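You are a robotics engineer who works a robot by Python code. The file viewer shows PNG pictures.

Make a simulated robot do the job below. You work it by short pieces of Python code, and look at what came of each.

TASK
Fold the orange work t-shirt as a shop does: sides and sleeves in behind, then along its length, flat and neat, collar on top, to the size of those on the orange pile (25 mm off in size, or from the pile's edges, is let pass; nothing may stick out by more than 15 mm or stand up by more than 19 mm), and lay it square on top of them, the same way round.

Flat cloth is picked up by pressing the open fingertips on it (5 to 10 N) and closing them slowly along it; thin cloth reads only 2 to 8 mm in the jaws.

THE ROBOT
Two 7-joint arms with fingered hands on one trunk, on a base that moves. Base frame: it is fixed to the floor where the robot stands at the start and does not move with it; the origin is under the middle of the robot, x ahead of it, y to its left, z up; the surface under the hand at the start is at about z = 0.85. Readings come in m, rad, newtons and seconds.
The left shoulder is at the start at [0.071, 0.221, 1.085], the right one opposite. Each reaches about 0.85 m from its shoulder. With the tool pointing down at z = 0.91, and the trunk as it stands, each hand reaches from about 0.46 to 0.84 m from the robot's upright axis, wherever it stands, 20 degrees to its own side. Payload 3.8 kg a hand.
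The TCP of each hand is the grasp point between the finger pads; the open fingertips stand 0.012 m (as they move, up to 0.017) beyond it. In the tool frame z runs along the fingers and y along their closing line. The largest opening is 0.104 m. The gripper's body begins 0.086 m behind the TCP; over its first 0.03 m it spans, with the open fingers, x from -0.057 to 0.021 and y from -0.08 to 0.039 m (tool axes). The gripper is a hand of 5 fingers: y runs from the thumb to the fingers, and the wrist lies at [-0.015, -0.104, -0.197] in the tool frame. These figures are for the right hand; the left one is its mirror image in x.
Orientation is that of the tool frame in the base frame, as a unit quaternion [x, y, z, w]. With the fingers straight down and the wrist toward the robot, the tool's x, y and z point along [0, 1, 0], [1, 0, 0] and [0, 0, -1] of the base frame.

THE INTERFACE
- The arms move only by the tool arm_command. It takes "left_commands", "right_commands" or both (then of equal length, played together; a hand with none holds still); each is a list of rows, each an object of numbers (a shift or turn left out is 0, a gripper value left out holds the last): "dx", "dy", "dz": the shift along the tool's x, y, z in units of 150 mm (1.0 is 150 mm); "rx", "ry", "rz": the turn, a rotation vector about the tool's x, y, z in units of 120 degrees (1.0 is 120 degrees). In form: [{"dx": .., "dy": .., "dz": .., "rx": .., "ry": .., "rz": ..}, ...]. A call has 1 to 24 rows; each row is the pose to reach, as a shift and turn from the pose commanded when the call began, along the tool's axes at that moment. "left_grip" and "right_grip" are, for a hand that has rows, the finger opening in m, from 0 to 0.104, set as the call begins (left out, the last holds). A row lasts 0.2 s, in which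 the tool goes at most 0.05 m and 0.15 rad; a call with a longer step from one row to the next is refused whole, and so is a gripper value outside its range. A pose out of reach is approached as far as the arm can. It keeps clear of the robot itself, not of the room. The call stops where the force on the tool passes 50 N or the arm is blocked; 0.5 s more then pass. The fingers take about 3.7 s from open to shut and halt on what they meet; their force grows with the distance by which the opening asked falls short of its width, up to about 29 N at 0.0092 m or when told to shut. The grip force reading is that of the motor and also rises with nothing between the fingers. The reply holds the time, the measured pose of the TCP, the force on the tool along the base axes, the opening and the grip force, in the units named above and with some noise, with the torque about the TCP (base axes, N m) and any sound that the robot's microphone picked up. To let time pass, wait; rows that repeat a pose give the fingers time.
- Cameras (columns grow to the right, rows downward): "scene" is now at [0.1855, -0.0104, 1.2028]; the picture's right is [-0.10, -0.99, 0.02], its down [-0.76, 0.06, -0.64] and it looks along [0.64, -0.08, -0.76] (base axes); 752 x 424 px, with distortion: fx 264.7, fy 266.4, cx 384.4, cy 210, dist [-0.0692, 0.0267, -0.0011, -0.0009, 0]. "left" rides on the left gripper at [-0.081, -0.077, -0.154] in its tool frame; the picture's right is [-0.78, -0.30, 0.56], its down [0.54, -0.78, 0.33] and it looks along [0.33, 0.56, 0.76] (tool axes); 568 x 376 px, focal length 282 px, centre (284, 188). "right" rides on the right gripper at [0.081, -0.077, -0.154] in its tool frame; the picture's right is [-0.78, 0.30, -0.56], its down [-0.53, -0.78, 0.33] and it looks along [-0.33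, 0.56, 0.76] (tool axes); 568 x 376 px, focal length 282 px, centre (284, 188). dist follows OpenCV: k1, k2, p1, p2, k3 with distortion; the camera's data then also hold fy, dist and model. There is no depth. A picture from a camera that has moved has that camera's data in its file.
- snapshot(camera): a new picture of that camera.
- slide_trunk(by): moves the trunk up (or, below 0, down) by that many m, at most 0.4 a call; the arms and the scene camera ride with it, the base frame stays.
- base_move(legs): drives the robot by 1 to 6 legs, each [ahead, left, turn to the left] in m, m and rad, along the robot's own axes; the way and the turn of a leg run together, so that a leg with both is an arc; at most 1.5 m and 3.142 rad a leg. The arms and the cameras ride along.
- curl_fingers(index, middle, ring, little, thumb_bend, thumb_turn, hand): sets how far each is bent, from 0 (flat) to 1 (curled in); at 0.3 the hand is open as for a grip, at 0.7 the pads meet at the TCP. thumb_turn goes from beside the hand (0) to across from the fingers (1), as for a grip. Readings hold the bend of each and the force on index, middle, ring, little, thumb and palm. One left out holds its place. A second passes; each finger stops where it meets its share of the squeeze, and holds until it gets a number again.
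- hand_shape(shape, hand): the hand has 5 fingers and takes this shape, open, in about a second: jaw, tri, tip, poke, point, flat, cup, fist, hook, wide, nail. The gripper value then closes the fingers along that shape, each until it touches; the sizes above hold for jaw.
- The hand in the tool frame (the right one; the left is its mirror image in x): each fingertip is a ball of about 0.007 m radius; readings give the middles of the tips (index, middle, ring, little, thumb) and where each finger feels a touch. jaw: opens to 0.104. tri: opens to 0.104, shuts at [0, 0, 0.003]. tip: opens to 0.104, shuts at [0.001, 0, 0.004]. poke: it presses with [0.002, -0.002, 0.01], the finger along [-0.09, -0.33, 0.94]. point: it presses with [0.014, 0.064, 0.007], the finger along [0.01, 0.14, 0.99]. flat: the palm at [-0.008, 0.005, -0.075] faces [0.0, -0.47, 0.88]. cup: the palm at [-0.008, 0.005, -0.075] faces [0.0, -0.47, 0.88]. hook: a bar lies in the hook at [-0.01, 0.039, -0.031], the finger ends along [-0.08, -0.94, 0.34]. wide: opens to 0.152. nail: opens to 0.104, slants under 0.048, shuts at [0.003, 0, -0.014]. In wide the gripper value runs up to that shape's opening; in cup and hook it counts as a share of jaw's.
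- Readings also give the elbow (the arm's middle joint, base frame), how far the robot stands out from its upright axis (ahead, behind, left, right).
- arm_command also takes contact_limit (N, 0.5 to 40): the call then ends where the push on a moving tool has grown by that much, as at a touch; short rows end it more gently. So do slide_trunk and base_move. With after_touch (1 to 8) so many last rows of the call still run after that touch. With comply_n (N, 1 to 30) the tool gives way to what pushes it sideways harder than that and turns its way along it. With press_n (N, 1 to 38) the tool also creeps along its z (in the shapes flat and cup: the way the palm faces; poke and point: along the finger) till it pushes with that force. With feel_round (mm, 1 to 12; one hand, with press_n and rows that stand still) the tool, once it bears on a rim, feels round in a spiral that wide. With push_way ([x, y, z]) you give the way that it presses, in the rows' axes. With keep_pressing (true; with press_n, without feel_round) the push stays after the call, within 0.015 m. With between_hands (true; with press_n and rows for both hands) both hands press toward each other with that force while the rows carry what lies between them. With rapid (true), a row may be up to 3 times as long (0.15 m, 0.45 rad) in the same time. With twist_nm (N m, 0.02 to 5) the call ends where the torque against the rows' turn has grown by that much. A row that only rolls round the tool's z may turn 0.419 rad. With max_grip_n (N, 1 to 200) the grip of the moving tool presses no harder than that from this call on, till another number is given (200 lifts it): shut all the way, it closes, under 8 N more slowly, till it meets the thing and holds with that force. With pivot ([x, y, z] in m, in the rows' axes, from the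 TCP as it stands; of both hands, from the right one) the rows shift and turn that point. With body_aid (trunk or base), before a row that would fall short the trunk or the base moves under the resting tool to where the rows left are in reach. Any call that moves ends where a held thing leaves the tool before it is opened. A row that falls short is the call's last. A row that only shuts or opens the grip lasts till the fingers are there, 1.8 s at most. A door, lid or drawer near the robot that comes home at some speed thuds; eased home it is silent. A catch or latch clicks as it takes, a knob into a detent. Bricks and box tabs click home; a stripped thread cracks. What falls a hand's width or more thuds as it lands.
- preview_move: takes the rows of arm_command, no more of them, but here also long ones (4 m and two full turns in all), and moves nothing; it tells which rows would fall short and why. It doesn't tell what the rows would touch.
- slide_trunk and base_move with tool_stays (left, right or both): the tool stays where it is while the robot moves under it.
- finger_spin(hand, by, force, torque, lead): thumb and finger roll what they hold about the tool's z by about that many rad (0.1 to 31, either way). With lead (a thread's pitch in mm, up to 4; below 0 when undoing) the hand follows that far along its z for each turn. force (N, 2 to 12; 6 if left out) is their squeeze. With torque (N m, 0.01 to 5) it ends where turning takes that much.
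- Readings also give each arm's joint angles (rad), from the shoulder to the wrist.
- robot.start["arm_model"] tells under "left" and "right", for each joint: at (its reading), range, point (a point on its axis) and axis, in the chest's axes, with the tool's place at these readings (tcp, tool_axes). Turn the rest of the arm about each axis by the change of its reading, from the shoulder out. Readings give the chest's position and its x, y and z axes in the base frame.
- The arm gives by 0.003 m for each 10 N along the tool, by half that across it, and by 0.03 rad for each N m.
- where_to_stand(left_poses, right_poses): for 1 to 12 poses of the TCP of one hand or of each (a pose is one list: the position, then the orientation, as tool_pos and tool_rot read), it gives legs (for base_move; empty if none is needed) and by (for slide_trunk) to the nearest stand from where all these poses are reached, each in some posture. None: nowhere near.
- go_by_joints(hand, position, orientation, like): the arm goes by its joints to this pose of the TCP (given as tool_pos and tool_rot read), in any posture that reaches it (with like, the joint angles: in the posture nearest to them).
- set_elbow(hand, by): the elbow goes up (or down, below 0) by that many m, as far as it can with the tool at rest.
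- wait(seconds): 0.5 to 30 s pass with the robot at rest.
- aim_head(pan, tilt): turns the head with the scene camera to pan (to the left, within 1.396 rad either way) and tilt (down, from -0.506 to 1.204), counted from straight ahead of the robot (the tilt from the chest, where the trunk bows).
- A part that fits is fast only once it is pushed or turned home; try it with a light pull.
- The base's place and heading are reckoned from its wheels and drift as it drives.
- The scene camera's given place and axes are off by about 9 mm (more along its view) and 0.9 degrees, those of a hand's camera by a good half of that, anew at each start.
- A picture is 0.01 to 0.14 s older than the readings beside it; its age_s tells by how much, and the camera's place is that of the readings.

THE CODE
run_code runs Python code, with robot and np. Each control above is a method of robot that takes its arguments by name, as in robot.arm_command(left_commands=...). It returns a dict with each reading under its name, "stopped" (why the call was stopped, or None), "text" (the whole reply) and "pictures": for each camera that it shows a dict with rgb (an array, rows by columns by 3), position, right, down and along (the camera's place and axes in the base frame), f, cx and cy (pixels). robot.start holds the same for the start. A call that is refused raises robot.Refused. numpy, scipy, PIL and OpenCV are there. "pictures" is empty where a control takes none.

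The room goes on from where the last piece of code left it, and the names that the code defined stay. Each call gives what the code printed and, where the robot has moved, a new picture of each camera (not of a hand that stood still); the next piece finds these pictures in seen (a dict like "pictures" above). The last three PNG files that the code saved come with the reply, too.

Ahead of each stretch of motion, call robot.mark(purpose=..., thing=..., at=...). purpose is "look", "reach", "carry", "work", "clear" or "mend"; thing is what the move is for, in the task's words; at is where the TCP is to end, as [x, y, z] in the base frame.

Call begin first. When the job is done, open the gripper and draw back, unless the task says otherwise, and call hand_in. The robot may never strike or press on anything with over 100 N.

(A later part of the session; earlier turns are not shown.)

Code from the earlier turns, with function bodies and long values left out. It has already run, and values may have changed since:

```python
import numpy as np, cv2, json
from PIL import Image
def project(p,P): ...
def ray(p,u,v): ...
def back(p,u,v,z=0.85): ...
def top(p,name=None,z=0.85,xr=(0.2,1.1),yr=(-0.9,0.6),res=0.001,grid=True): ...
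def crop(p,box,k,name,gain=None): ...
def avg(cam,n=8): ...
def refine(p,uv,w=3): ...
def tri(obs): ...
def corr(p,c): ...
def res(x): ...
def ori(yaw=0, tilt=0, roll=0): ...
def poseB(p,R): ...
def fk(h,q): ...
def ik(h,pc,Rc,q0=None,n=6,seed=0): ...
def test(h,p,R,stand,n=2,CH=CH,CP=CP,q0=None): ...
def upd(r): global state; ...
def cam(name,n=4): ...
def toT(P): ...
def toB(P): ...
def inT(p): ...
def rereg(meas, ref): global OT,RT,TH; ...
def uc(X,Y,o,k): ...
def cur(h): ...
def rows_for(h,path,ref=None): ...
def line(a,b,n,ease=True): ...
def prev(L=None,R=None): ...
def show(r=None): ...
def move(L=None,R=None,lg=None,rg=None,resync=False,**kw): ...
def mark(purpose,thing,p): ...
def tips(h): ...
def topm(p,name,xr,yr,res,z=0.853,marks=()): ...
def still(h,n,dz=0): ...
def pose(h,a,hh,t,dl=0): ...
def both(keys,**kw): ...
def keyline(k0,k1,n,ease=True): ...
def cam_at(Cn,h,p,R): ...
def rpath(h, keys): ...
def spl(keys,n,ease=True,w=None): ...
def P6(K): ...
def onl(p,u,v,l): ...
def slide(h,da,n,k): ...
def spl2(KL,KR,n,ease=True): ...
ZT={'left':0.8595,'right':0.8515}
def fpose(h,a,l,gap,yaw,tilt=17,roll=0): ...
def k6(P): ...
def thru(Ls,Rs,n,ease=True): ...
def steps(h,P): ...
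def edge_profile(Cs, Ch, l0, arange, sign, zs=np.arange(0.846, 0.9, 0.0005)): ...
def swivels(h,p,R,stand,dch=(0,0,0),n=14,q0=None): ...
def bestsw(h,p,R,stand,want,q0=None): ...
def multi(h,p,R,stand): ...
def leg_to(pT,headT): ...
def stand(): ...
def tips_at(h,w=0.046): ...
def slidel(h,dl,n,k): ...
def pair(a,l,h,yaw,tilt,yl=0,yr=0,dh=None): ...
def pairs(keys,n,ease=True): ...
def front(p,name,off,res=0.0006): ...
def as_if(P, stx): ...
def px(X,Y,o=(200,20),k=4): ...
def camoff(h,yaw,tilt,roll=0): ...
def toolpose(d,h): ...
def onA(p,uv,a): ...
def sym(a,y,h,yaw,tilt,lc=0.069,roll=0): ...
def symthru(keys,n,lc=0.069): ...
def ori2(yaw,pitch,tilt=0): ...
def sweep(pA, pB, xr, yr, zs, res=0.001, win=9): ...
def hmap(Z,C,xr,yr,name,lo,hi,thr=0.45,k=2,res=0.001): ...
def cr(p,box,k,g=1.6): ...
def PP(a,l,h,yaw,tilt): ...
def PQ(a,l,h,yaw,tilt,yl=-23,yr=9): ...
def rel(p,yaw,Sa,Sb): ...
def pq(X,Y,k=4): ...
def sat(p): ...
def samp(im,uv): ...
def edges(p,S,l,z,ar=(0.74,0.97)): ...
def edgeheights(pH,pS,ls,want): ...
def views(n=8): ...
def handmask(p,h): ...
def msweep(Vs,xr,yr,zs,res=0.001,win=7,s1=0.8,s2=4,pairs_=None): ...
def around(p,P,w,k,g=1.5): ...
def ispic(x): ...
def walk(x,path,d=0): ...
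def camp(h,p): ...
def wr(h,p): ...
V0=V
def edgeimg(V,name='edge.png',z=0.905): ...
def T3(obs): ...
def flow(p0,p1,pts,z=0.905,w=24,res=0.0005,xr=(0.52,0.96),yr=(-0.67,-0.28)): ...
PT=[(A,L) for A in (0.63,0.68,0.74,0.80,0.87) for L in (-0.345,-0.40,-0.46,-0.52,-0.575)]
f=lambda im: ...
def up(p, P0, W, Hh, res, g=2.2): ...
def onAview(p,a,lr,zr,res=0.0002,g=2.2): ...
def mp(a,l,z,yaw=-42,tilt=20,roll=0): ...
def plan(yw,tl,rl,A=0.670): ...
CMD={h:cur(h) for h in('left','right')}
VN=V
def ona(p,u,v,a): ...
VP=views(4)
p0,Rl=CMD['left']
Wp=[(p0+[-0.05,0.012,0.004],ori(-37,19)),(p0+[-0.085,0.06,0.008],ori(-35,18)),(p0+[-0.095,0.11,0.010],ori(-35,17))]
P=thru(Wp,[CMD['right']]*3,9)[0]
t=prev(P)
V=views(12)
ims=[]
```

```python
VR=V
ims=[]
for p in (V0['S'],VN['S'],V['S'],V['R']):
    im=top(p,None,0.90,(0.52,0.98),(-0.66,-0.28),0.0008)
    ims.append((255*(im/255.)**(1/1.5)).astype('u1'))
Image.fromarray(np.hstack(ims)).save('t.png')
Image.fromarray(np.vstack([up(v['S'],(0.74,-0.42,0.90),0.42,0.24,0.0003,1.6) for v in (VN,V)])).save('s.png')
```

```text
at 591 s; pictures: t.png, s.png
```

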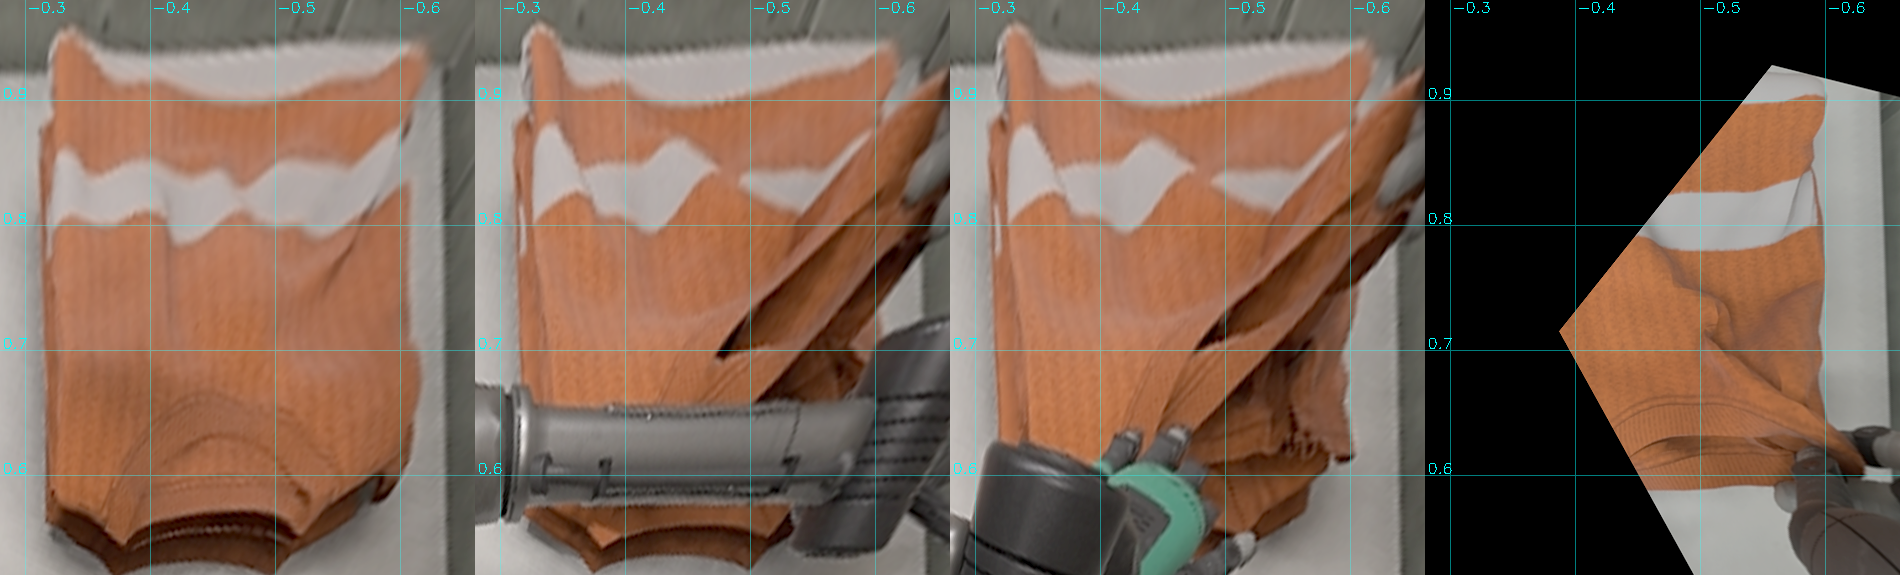

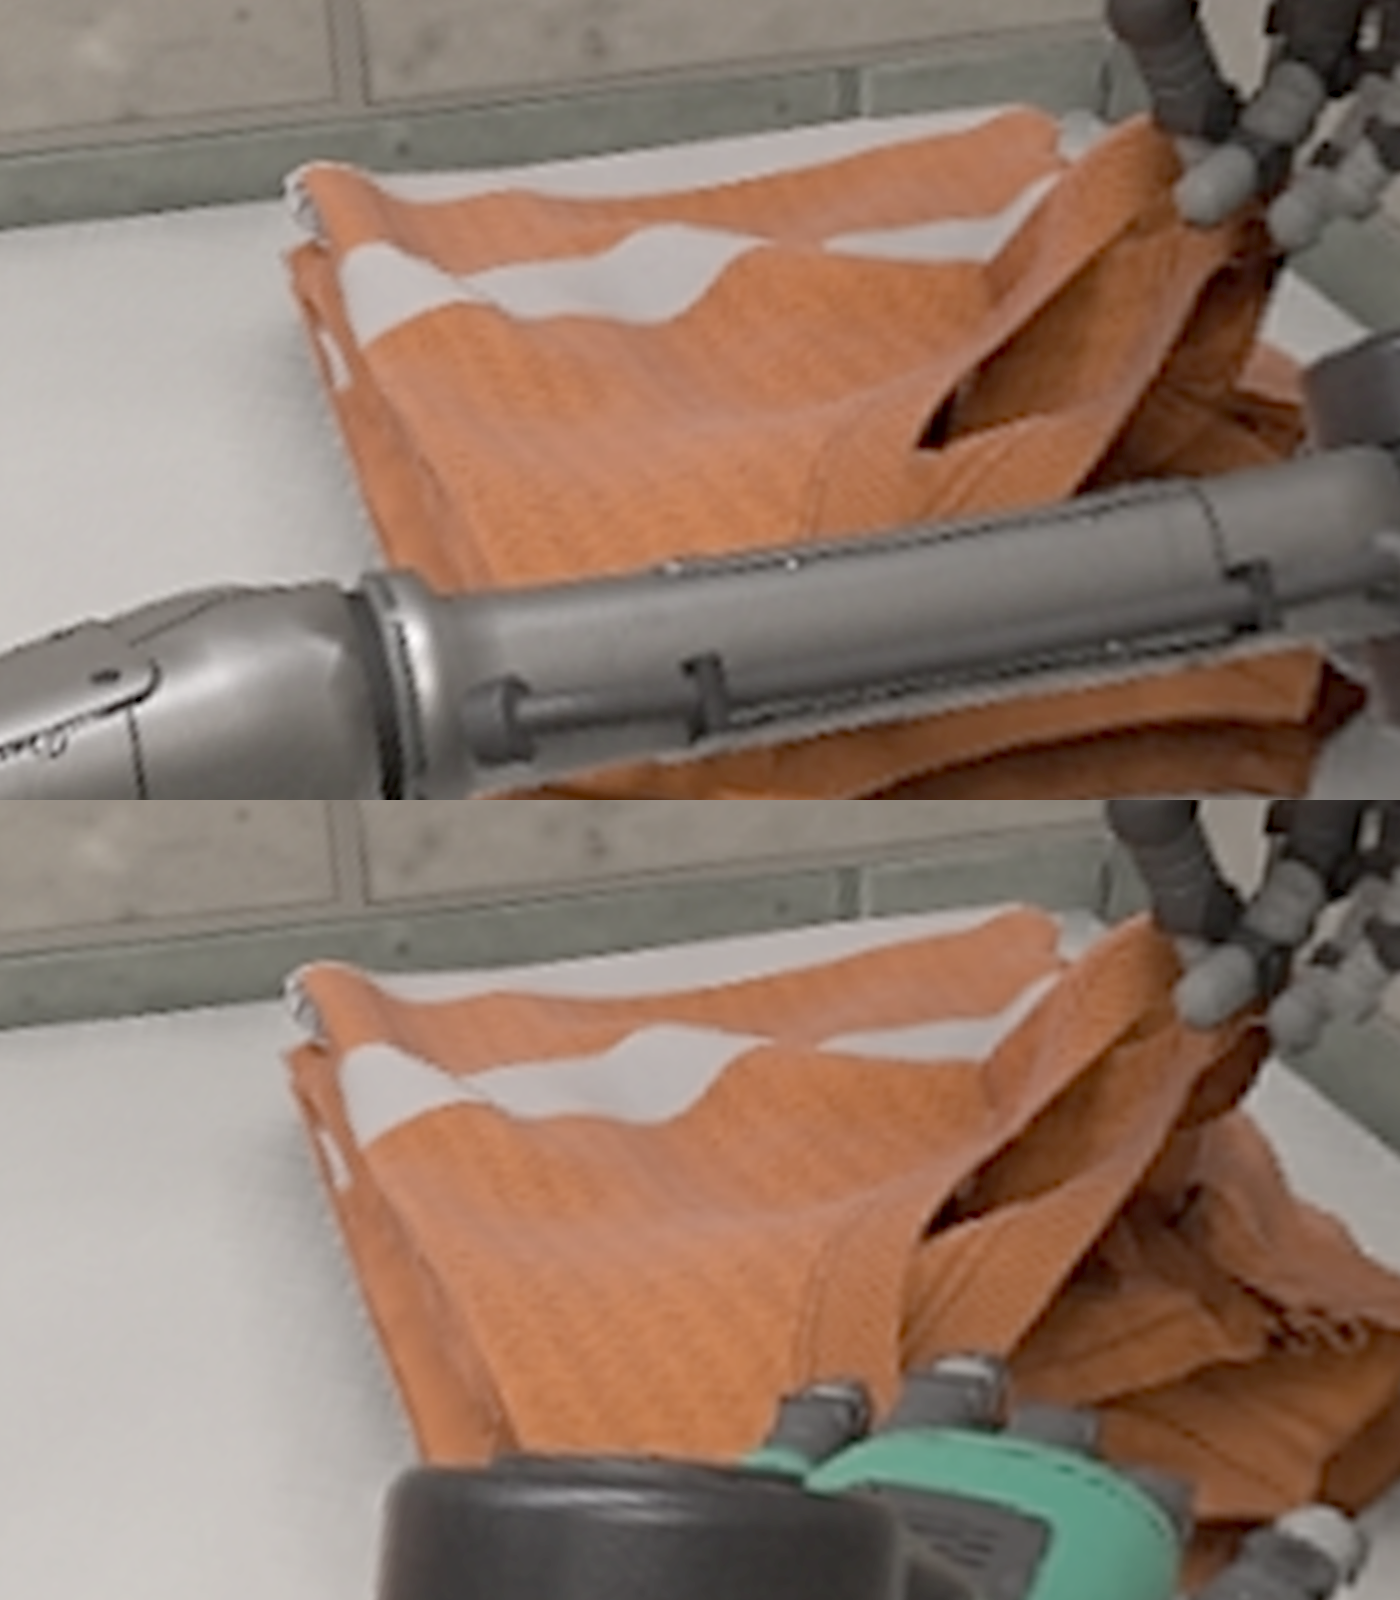

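```python
Rr=CMD['right'][1]
Wp=[(np.array([0.632,-0.548,0.964]),Rr),(np.array([0.611,-0.562,0.934]),Rr),(np.array([0.606,-0.561,0.918]),Rr)]
P=thru([CMD['left']]*3,Wp,11)[1]; t=prev(None,P); print(t[:60],steps('right',P))
if t.startswith('every'):
    mark('carry','shoulder of the orange work t-shirt',P[-1][0])
    r=move(None,P); show()
    V=views(8)
    Image.fromarray(np.vstack([up(V[k],(0.68,-0.50,0.91),0.36,0.17,0.00026,1.8) for k in 'SL'])).save('s.png')
    im=top(V['R'],None,0.905,(0.55,0.9),(-0.66,-0.40),0.0004)
    Image.fromarray((255*(im/255.)**(1/1.5)).astype('u1')).save('t.png')
```

```text
every row is in reach
right fingertips at the last pose, as  (np.float64(0.012), 0.0)
t 593.6 stopped None
left [ 0.4658 -0.4041  0.905 ] ypr [-35.   17.1  -0.2] F [-0.3 -0.6 -0.2] w 0.0402 gf 0.0 ff [0.1, 0.1, 0.0, 0.0, 0.0, 0.0] elb [0.48 0.   1.03] q [ 1.62  0.43 -1.48  2.16  0.51 -1.54  1.42]
right [ 0.6056 -0.5612  0.9185] ypr [-75.9  -0.1  -0.2] F [0.6 0.1 0.9] w 0.0 gf 29.0 ff [0.0, 0.0, 0.1, 0.1, 0.0, 0.0] elb [ 0.26 -0.59  1.13] q [ 2.    0.41 -1.78  1.26  1.17 -1.66  1.79]
at 594 s; pictures: scene, right, s.png, t.png
```

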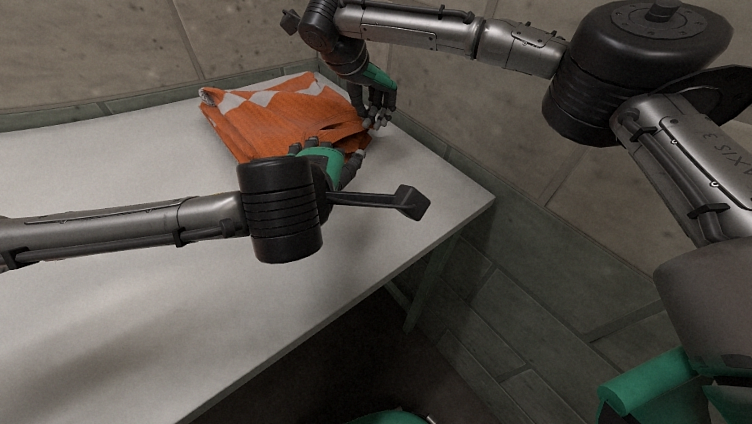

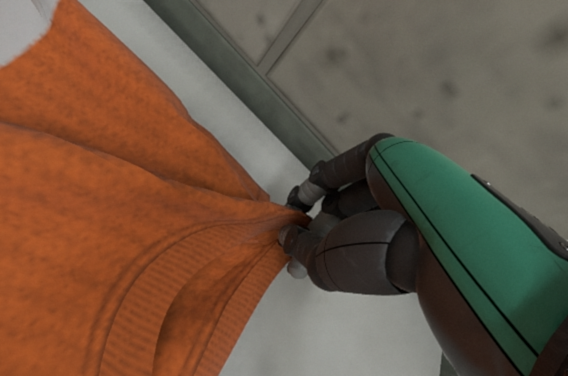

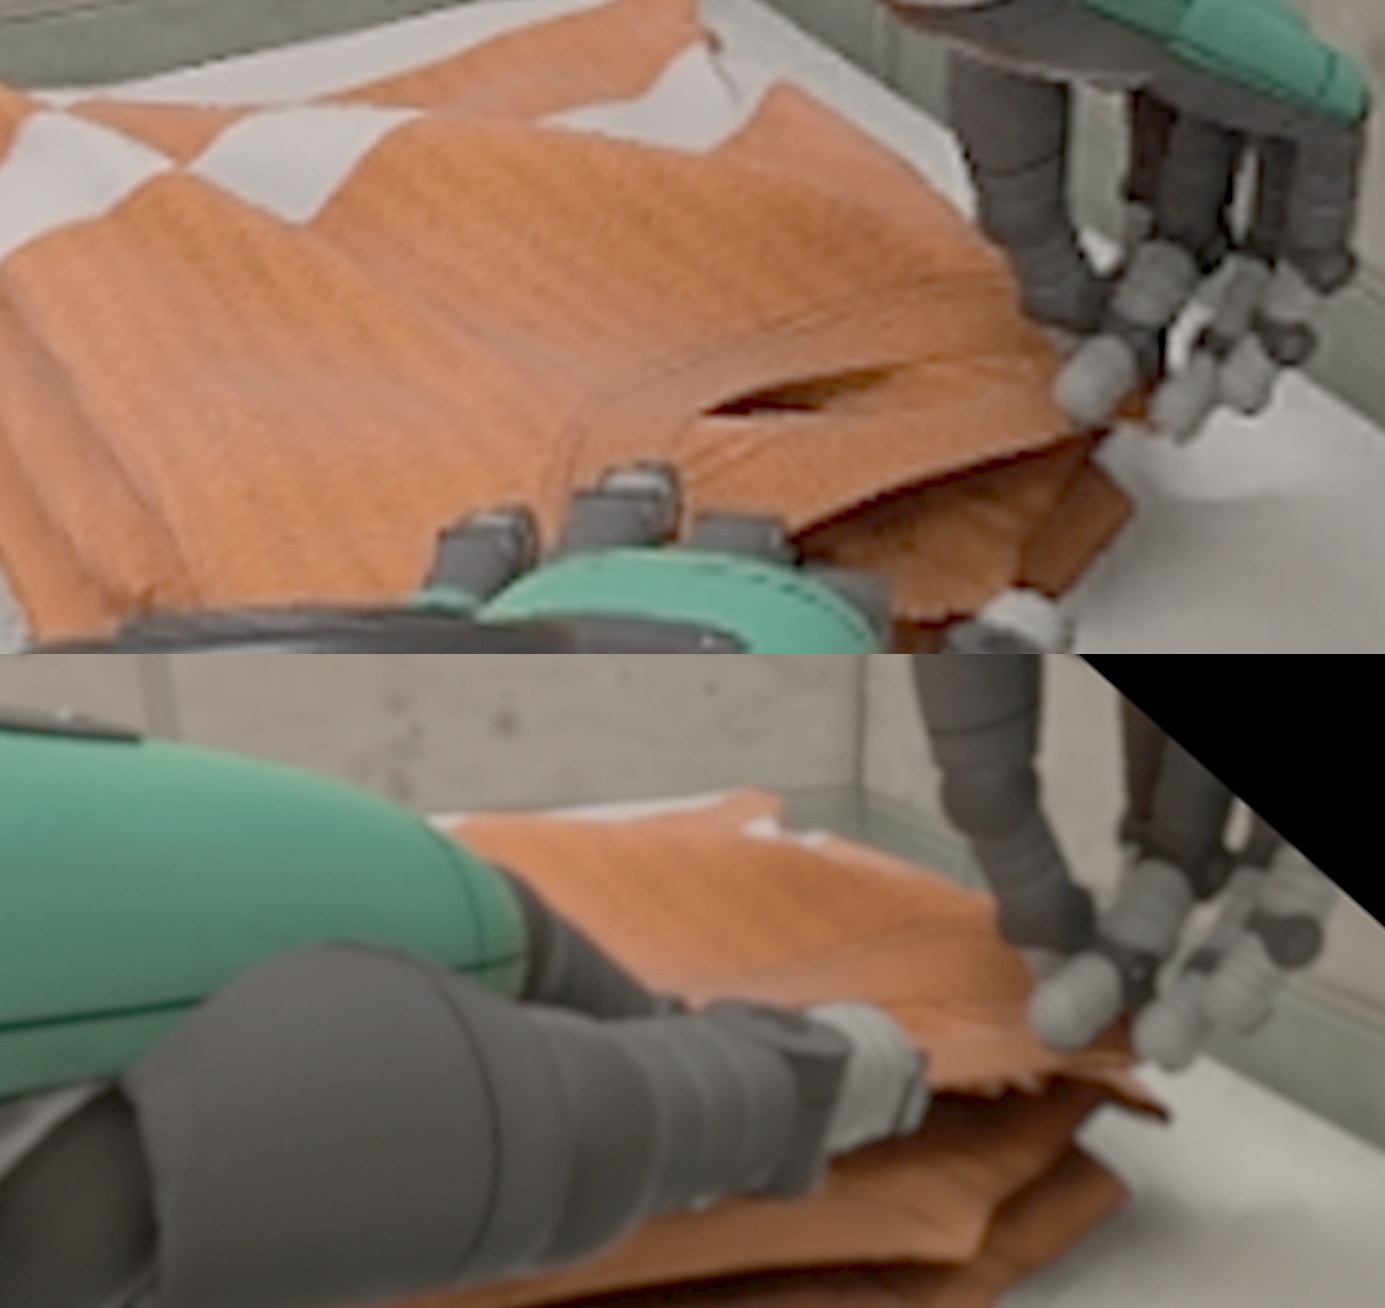

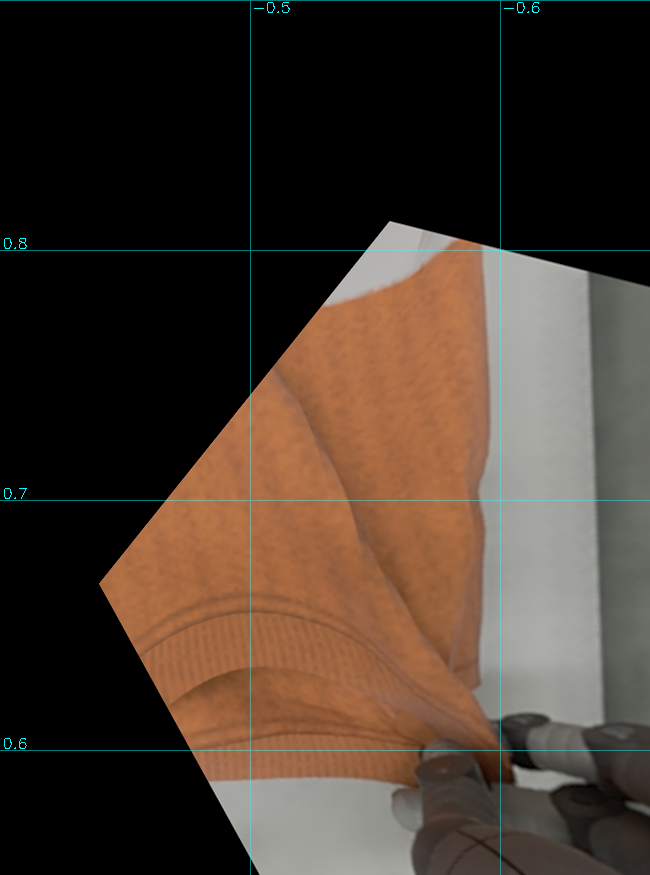

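```python
p0,Rr=CMD['right']
P=[(p0+[0,d,-0.15*d],Rr) for d in (0.004,0.008,0.011)]
mark('clear','shoulder of the orange work t-shirt',np.array([0.625,-0.555,0.99]))
r=move(None,P)
p0,Rr=CMD['right']
P=[(p0+[0,0,d],Rr) for d in (0,0,0,0,0,0.001,0.004,0.010,0.020,0.033)]
r=move(None,P,rg=0.05); show()
P=thru([CMD['left']],[(np.array([0.66,-0.555,1.0]),ori(-45,0))],8)[1]; t=prev(None,P); print(t[:60],steps('right',P))
if t.startswith('every') and not r['stopped']:
    r=move(None,P,rg=0.09); show()
V=views(8)
Image.fromarray(np.vstack([up(V[k],(0.68,-0.48,0.91),0.38,0.19,0.00028,1.8) for k in 'SL'])).save('s.png')
edgeimg(V)
```

```text
t 598.8 stopped None
left [ 0.4657 -0.4041  0.9048] ypr [-35.   17.1  -0.2] F [-0.3 -0.6 -0.1] w 0.0402 gf 0.0 ff [0.0, 0.1, 0.0, 0.0, 0.0, 0.0] elb [0.48 0.   1.03] q [ 1.62  0.43 -1.48  2.16  0.51 -1.54  1.42]
right [ 0.6058 -0.5497  0.9502] ypr [-75.8  -0.2  -0.2] F [0.1 0.1 0.4] w 0.0495 gf 0.1 ff [0.0, 0.0, 0.1, 0.0, 0.1, 0.1] elb [ 0.26 -0.58  1.14] q [ 2.04  0.39 -1.74  1.25  1.18 -1.72  1.77]
every row is in reach
right fingertips at the last pose, as  (np.float64(0.011), 0.083)
t 600.8 stopped None
left [ 0.4659 -0.4042  0.9047] ypr [-35.   17.1  -0.2] F [-0.2 -0.6 -0.2] w 0.0402 gf 0.0 ff [0.1, 0.0, 0.0, 0.0, 0.1, 0.0] elb [0.48 0.   1.03] q [ 1.62  0.43 -1.48  2.16  0.51 -1.54  1.42]
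right [ 0.6592 -0.5548  1.0004] ypr [-45.4  -0.   -0.2] F [0.1 0.  0.5] w 0.0906 gf 0.0 ff [0.0, 0.0, 0.0, 0.0, 0.1, 0.0] elb [ 0.26 -0.58  1.15] q [ 2.07  0.38 -1.68  1.1   1.21 -1.43  1.17]
at 601 s; pictures: scene, right, s.png, edge.png
```

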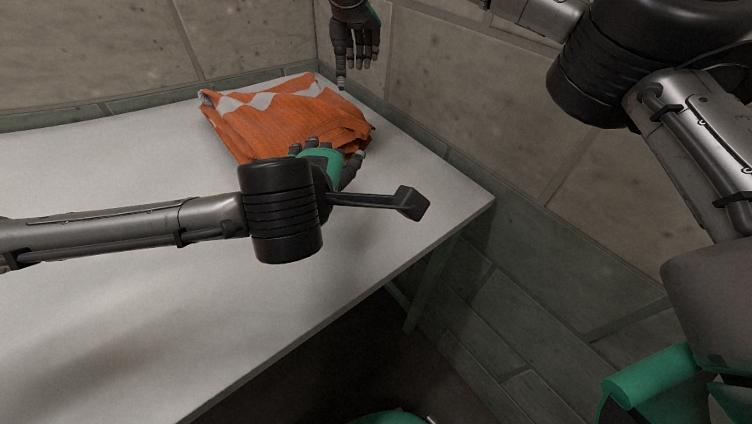

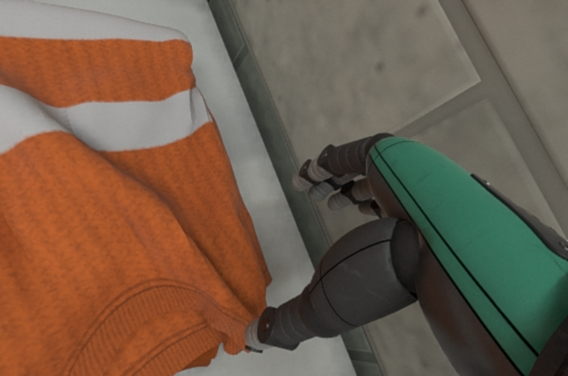

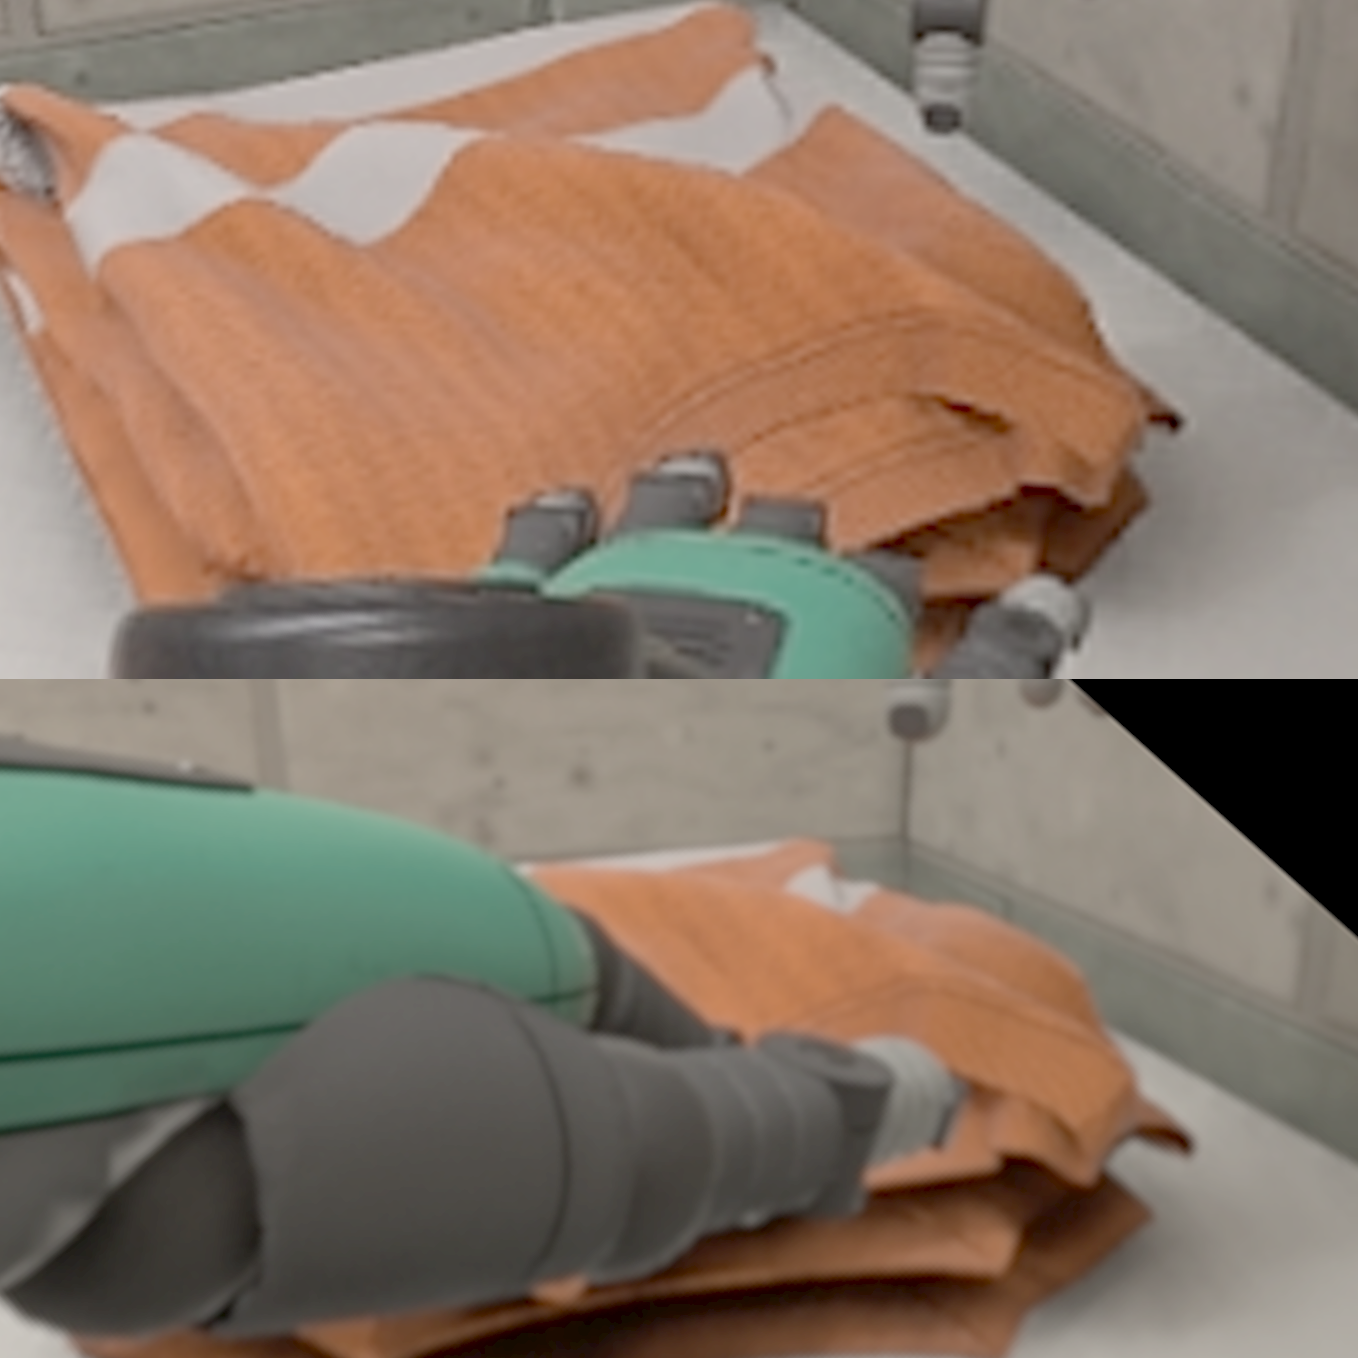

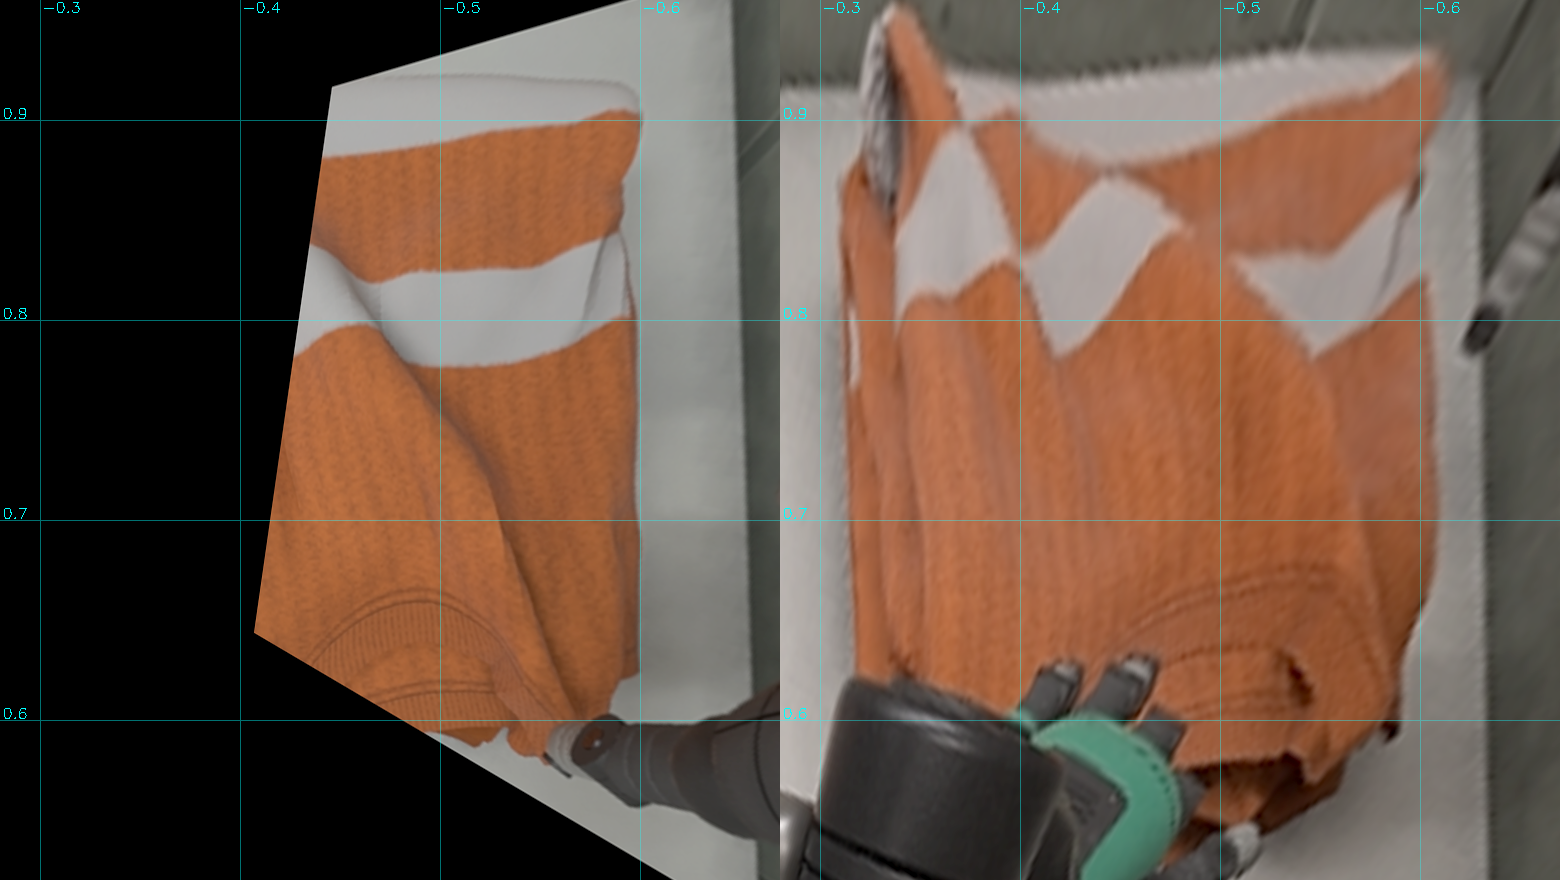

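```python
VS=V
pL=fpose('left',0.665,-0.375,0.125,-20,10); pR=(np.array([0.675,-0.525,1.03]),ori(-2,1))
L,R=thru([fpose('left',0.59,-0.42,0.125,-30,14),pL],[(np.array([0.668,-0.54,1.02]),ori(-24,0)),pR],9)
t=prev(L,R); print(t[:80],steps('left',L),steps('right',R))
if t.startswith('every'):
    mark('reach','left shoulder of the orange work t-shirt',pL[0])
    r=move(L,R)
    upd(robot.hand_shape(shape='flat',hand='left')); upd(robot.hand_shape(shape='flat',hand='right')); CMD={h:cur(h) for h in('left','right')}; show()
V=views(8); edgeimg(V)
Image.fromarray(np.vstack([up(V[k],(0.70,-0.46,0.91),0.40,0.22,0.0003,1.7) for k in 'SL'])).save('s.png')
```

```text
every row is in reach
left fingertips at the last pose, as now bent (base frame) (np.float64(0.017), 0.044) (np.float64(0.007), 0.104)
t 604.9 stopped None
left [ 0.5665 -0.3512  0.953 ] ypr [-20.  10.  -0.] F [-0.2 -0.8 -0.2] w 0.0 gf 0.1 ff [0.0, 0.0, 0.1, 0.0, 0.0, 0.1] elb [0.48 0.03 1.06] q [ 1.7   0.53 -1.32  1.96  0.76 -1.61  1.31]
right [ 0.6749 -0.5255  1.0304] ypr [-2.2  1.2  0. ] F [0.6 0.  0.4] w 0.096 gf 0.1 ff [0.0, 0.1, 0.1, 0.0, 0.1, 0.0] elb [ 0.25 -0.6   1.14] q [ 2.02  0.45 -1.5   1.06  1.46 -1.18  0.34]
at 605 s; pictures: scene, right, left, edge.png, s.png
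```

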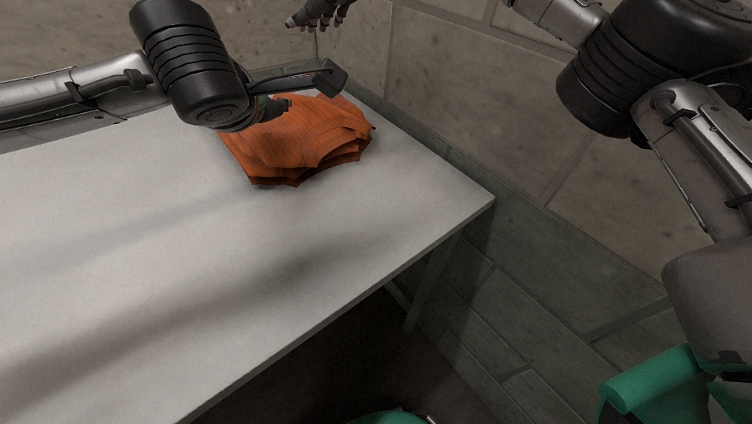

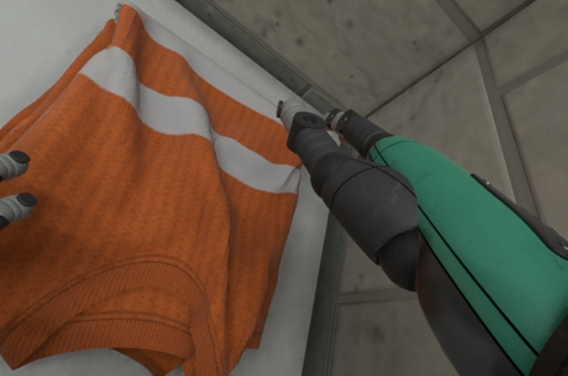

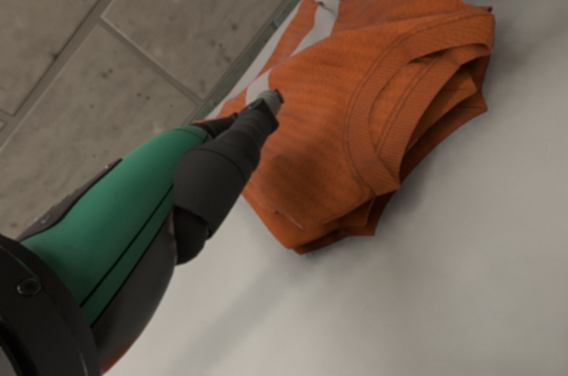

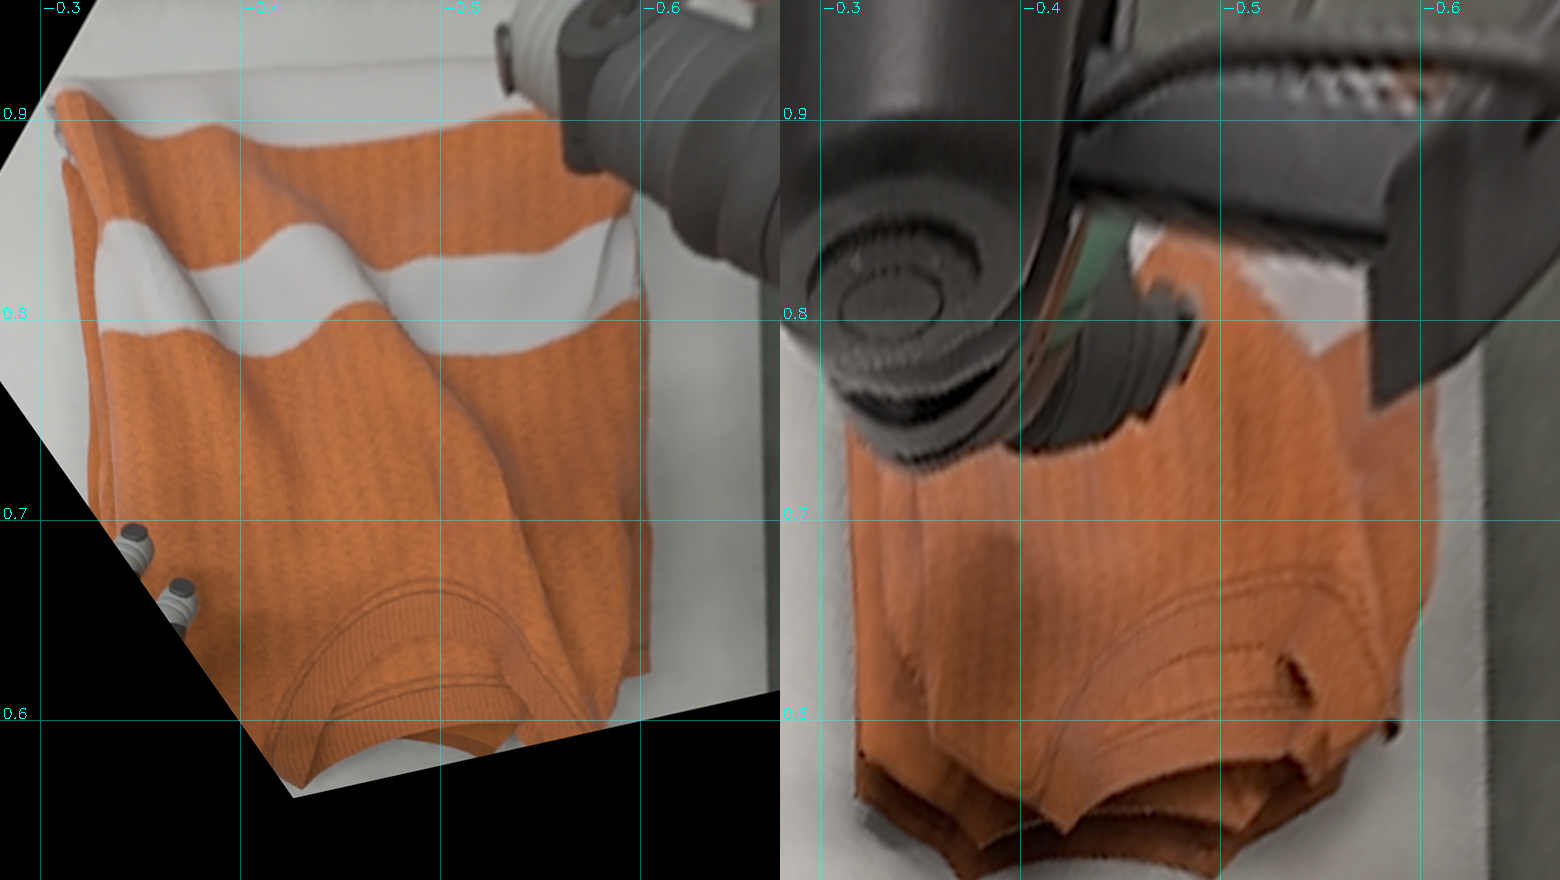

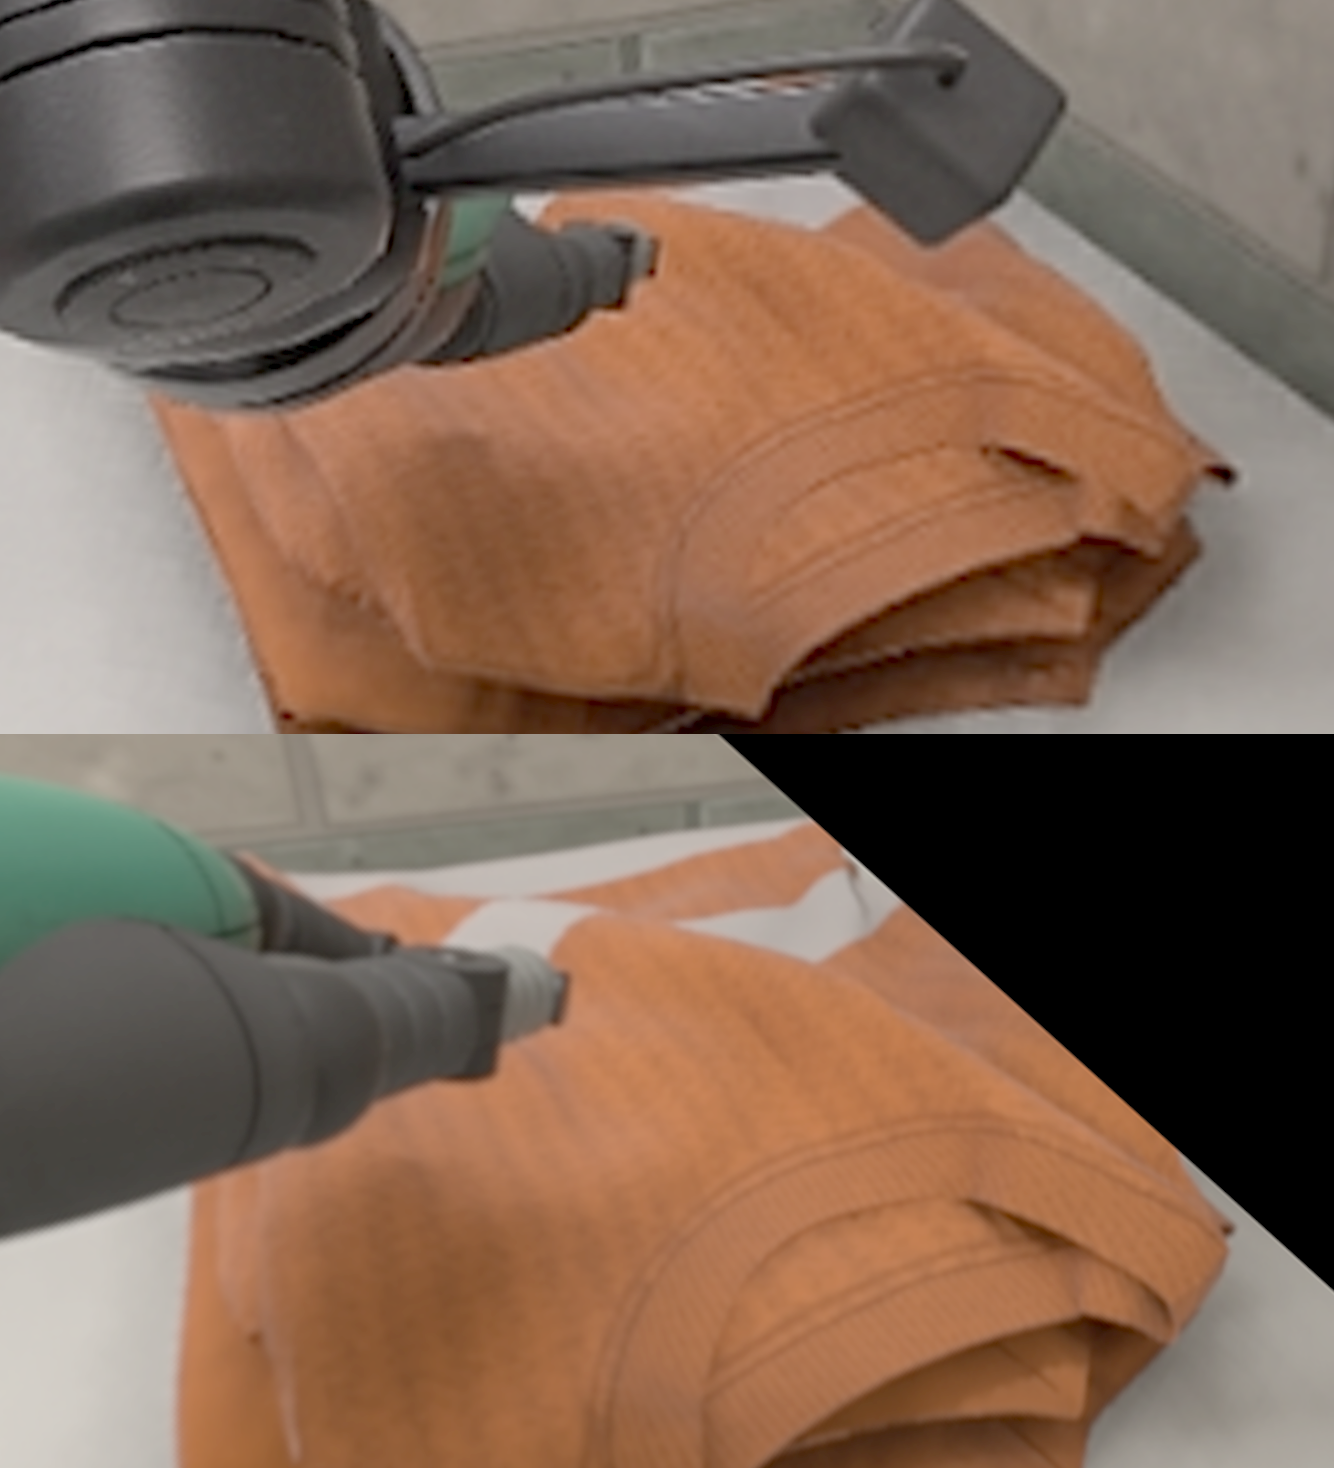

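```python
VT=V
L=thru([fpose('left',0.662,-0.395,0.095,-17,15),fpose('left',0.66,-0.402,0.066,-15,18)],[CMD['right']]*2,5)[0]
mark('work','left shoulder of the orange work t-shirt',fpose('left',0.657,-0.364,0.045,-15,18)[0])
r=move(L)
r=move([fpose('left',0.66,-0.402,g,-15,18) for g in (0.059,0.053,0.048,0.044,0.041,0.038)],contact_limit=1.5,resync=True); show(); print(tips('left').round(3), (tips('left')[:,2]-ZT['left']-0.007).round(3))
VU=views(4)
p0,Rl=CMD['left']
r=move([(p0+[-0.1*d,d,0],Rl) for d in (0.003,0.008,0.014,0.020,0.024)]); show()
V=views(8); edgeimg(V)
o=flow(VU['R'],V['R'],PT)
for i in range(0,25,5): print([tuple(map(float,x[2:])) for x in o[i:i+5]])
```

```text
t 608.3 stopped stopped in row 6 (left hand): the force on the tool changed by as much as was asked; the commanded pose now lies on the row's line, as far along as the tool got
left [ 0.5661 -0.3887  0.862 ] ypr [-14.8  18.2   0.1] F [-0.  -0.4  0.3] w 0.0 gf 0.2 ff [0.0, 0.0, 0.1, 0.1, 0.1, 0.1] elb [ 0.47 -0.01  1.02] q [ 1.56  0.39 -1.53  1.88  0.39 -1.59  1.56]
right [ 0.6745 -0.5253  1.0304] ypr [-2.2  1.2  0. ] F [0.3 0.2 0.7] w 0.0 gf 0.1 ff [0.0, 0.0, 0.0, 0.1, 0.1, 0.0] elb [ 0.25 -0.6   1.14] q [ 2.02  0.45 -1.5   1.06  1.46 -1.18  0.34]
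[[ 0.642 -0.42   0.909]
 [ 0.661 -0.403  0.917]
 [ 0.657 -0.38   0.915]
 [ 0.638 -0.35   0.919]
 [ 0.593 -0.439  0.924]] [0.043 0.05  0.049 0.053 0.057]
t 610.7 stopped None
left [ 0.5635 -0.364   0.8618] ypr [-14.9  18.3   0.2] F [-0.4 -1.4  0.4] w 0.0 gf 0.2 ff [0.0, 0.0, 0.1, 0.0, 0.0, 0.0] elb [0.47 0.01 1.02] q [ 1.55  0.48 -1.52  1.98  0.38 -1.6   1.56]
right [ 0.6746 -0.5254  1.0304] ypr [-2.2  1.2  0. ] F [0.4 0.1 0.7] w 0.0 gf 0.0 ff [0.1, 0.1, 0.0, 0.0, 0.0, 0.0] elb [ 0.25 -0.6   1.14] q [ 2.02  0.45 -1.5   1.06  1.46 -1.18  0.34]
[(28.0, 30.0, 1.0), (14.0, 19.0, 0.6), (-5.0, 16.0, 0.7), (-4.0, 10.0, 0.65), (18.0, 16.0, 0.81)]
[(4.0, 2.0, 0.99), (-2.0, 16.0, 0.88), (-7.0, 16.0, 0.94), (-6.0, 11.0, 0.81), (0.0, -1.0, 0.95)]
[(4.0, 2.0, 0.57), (-4.0, 12.0, 0.8), (-8.0, 12.0, 0.92), (5.0, 12.0, 0.78), (0.0, 0.0, 0.97)]
[(-4.0, 8.0, 0.9), (8.0, 10.0, 0.48), (-10.0, 6.0, 0.9), (0.0, -1.0, 0.93), (0.0, 0.0, 1.0)]
[(-6.0, 7.0, 0.67), (-2.0, 0.0, 0.83), (0.0, 0.0, 0.97), (0.0, 0.0, 0.96), (0.0, 0.0, 0.97)]
at 615 s; pictures: scene, right, left, edge.png
```

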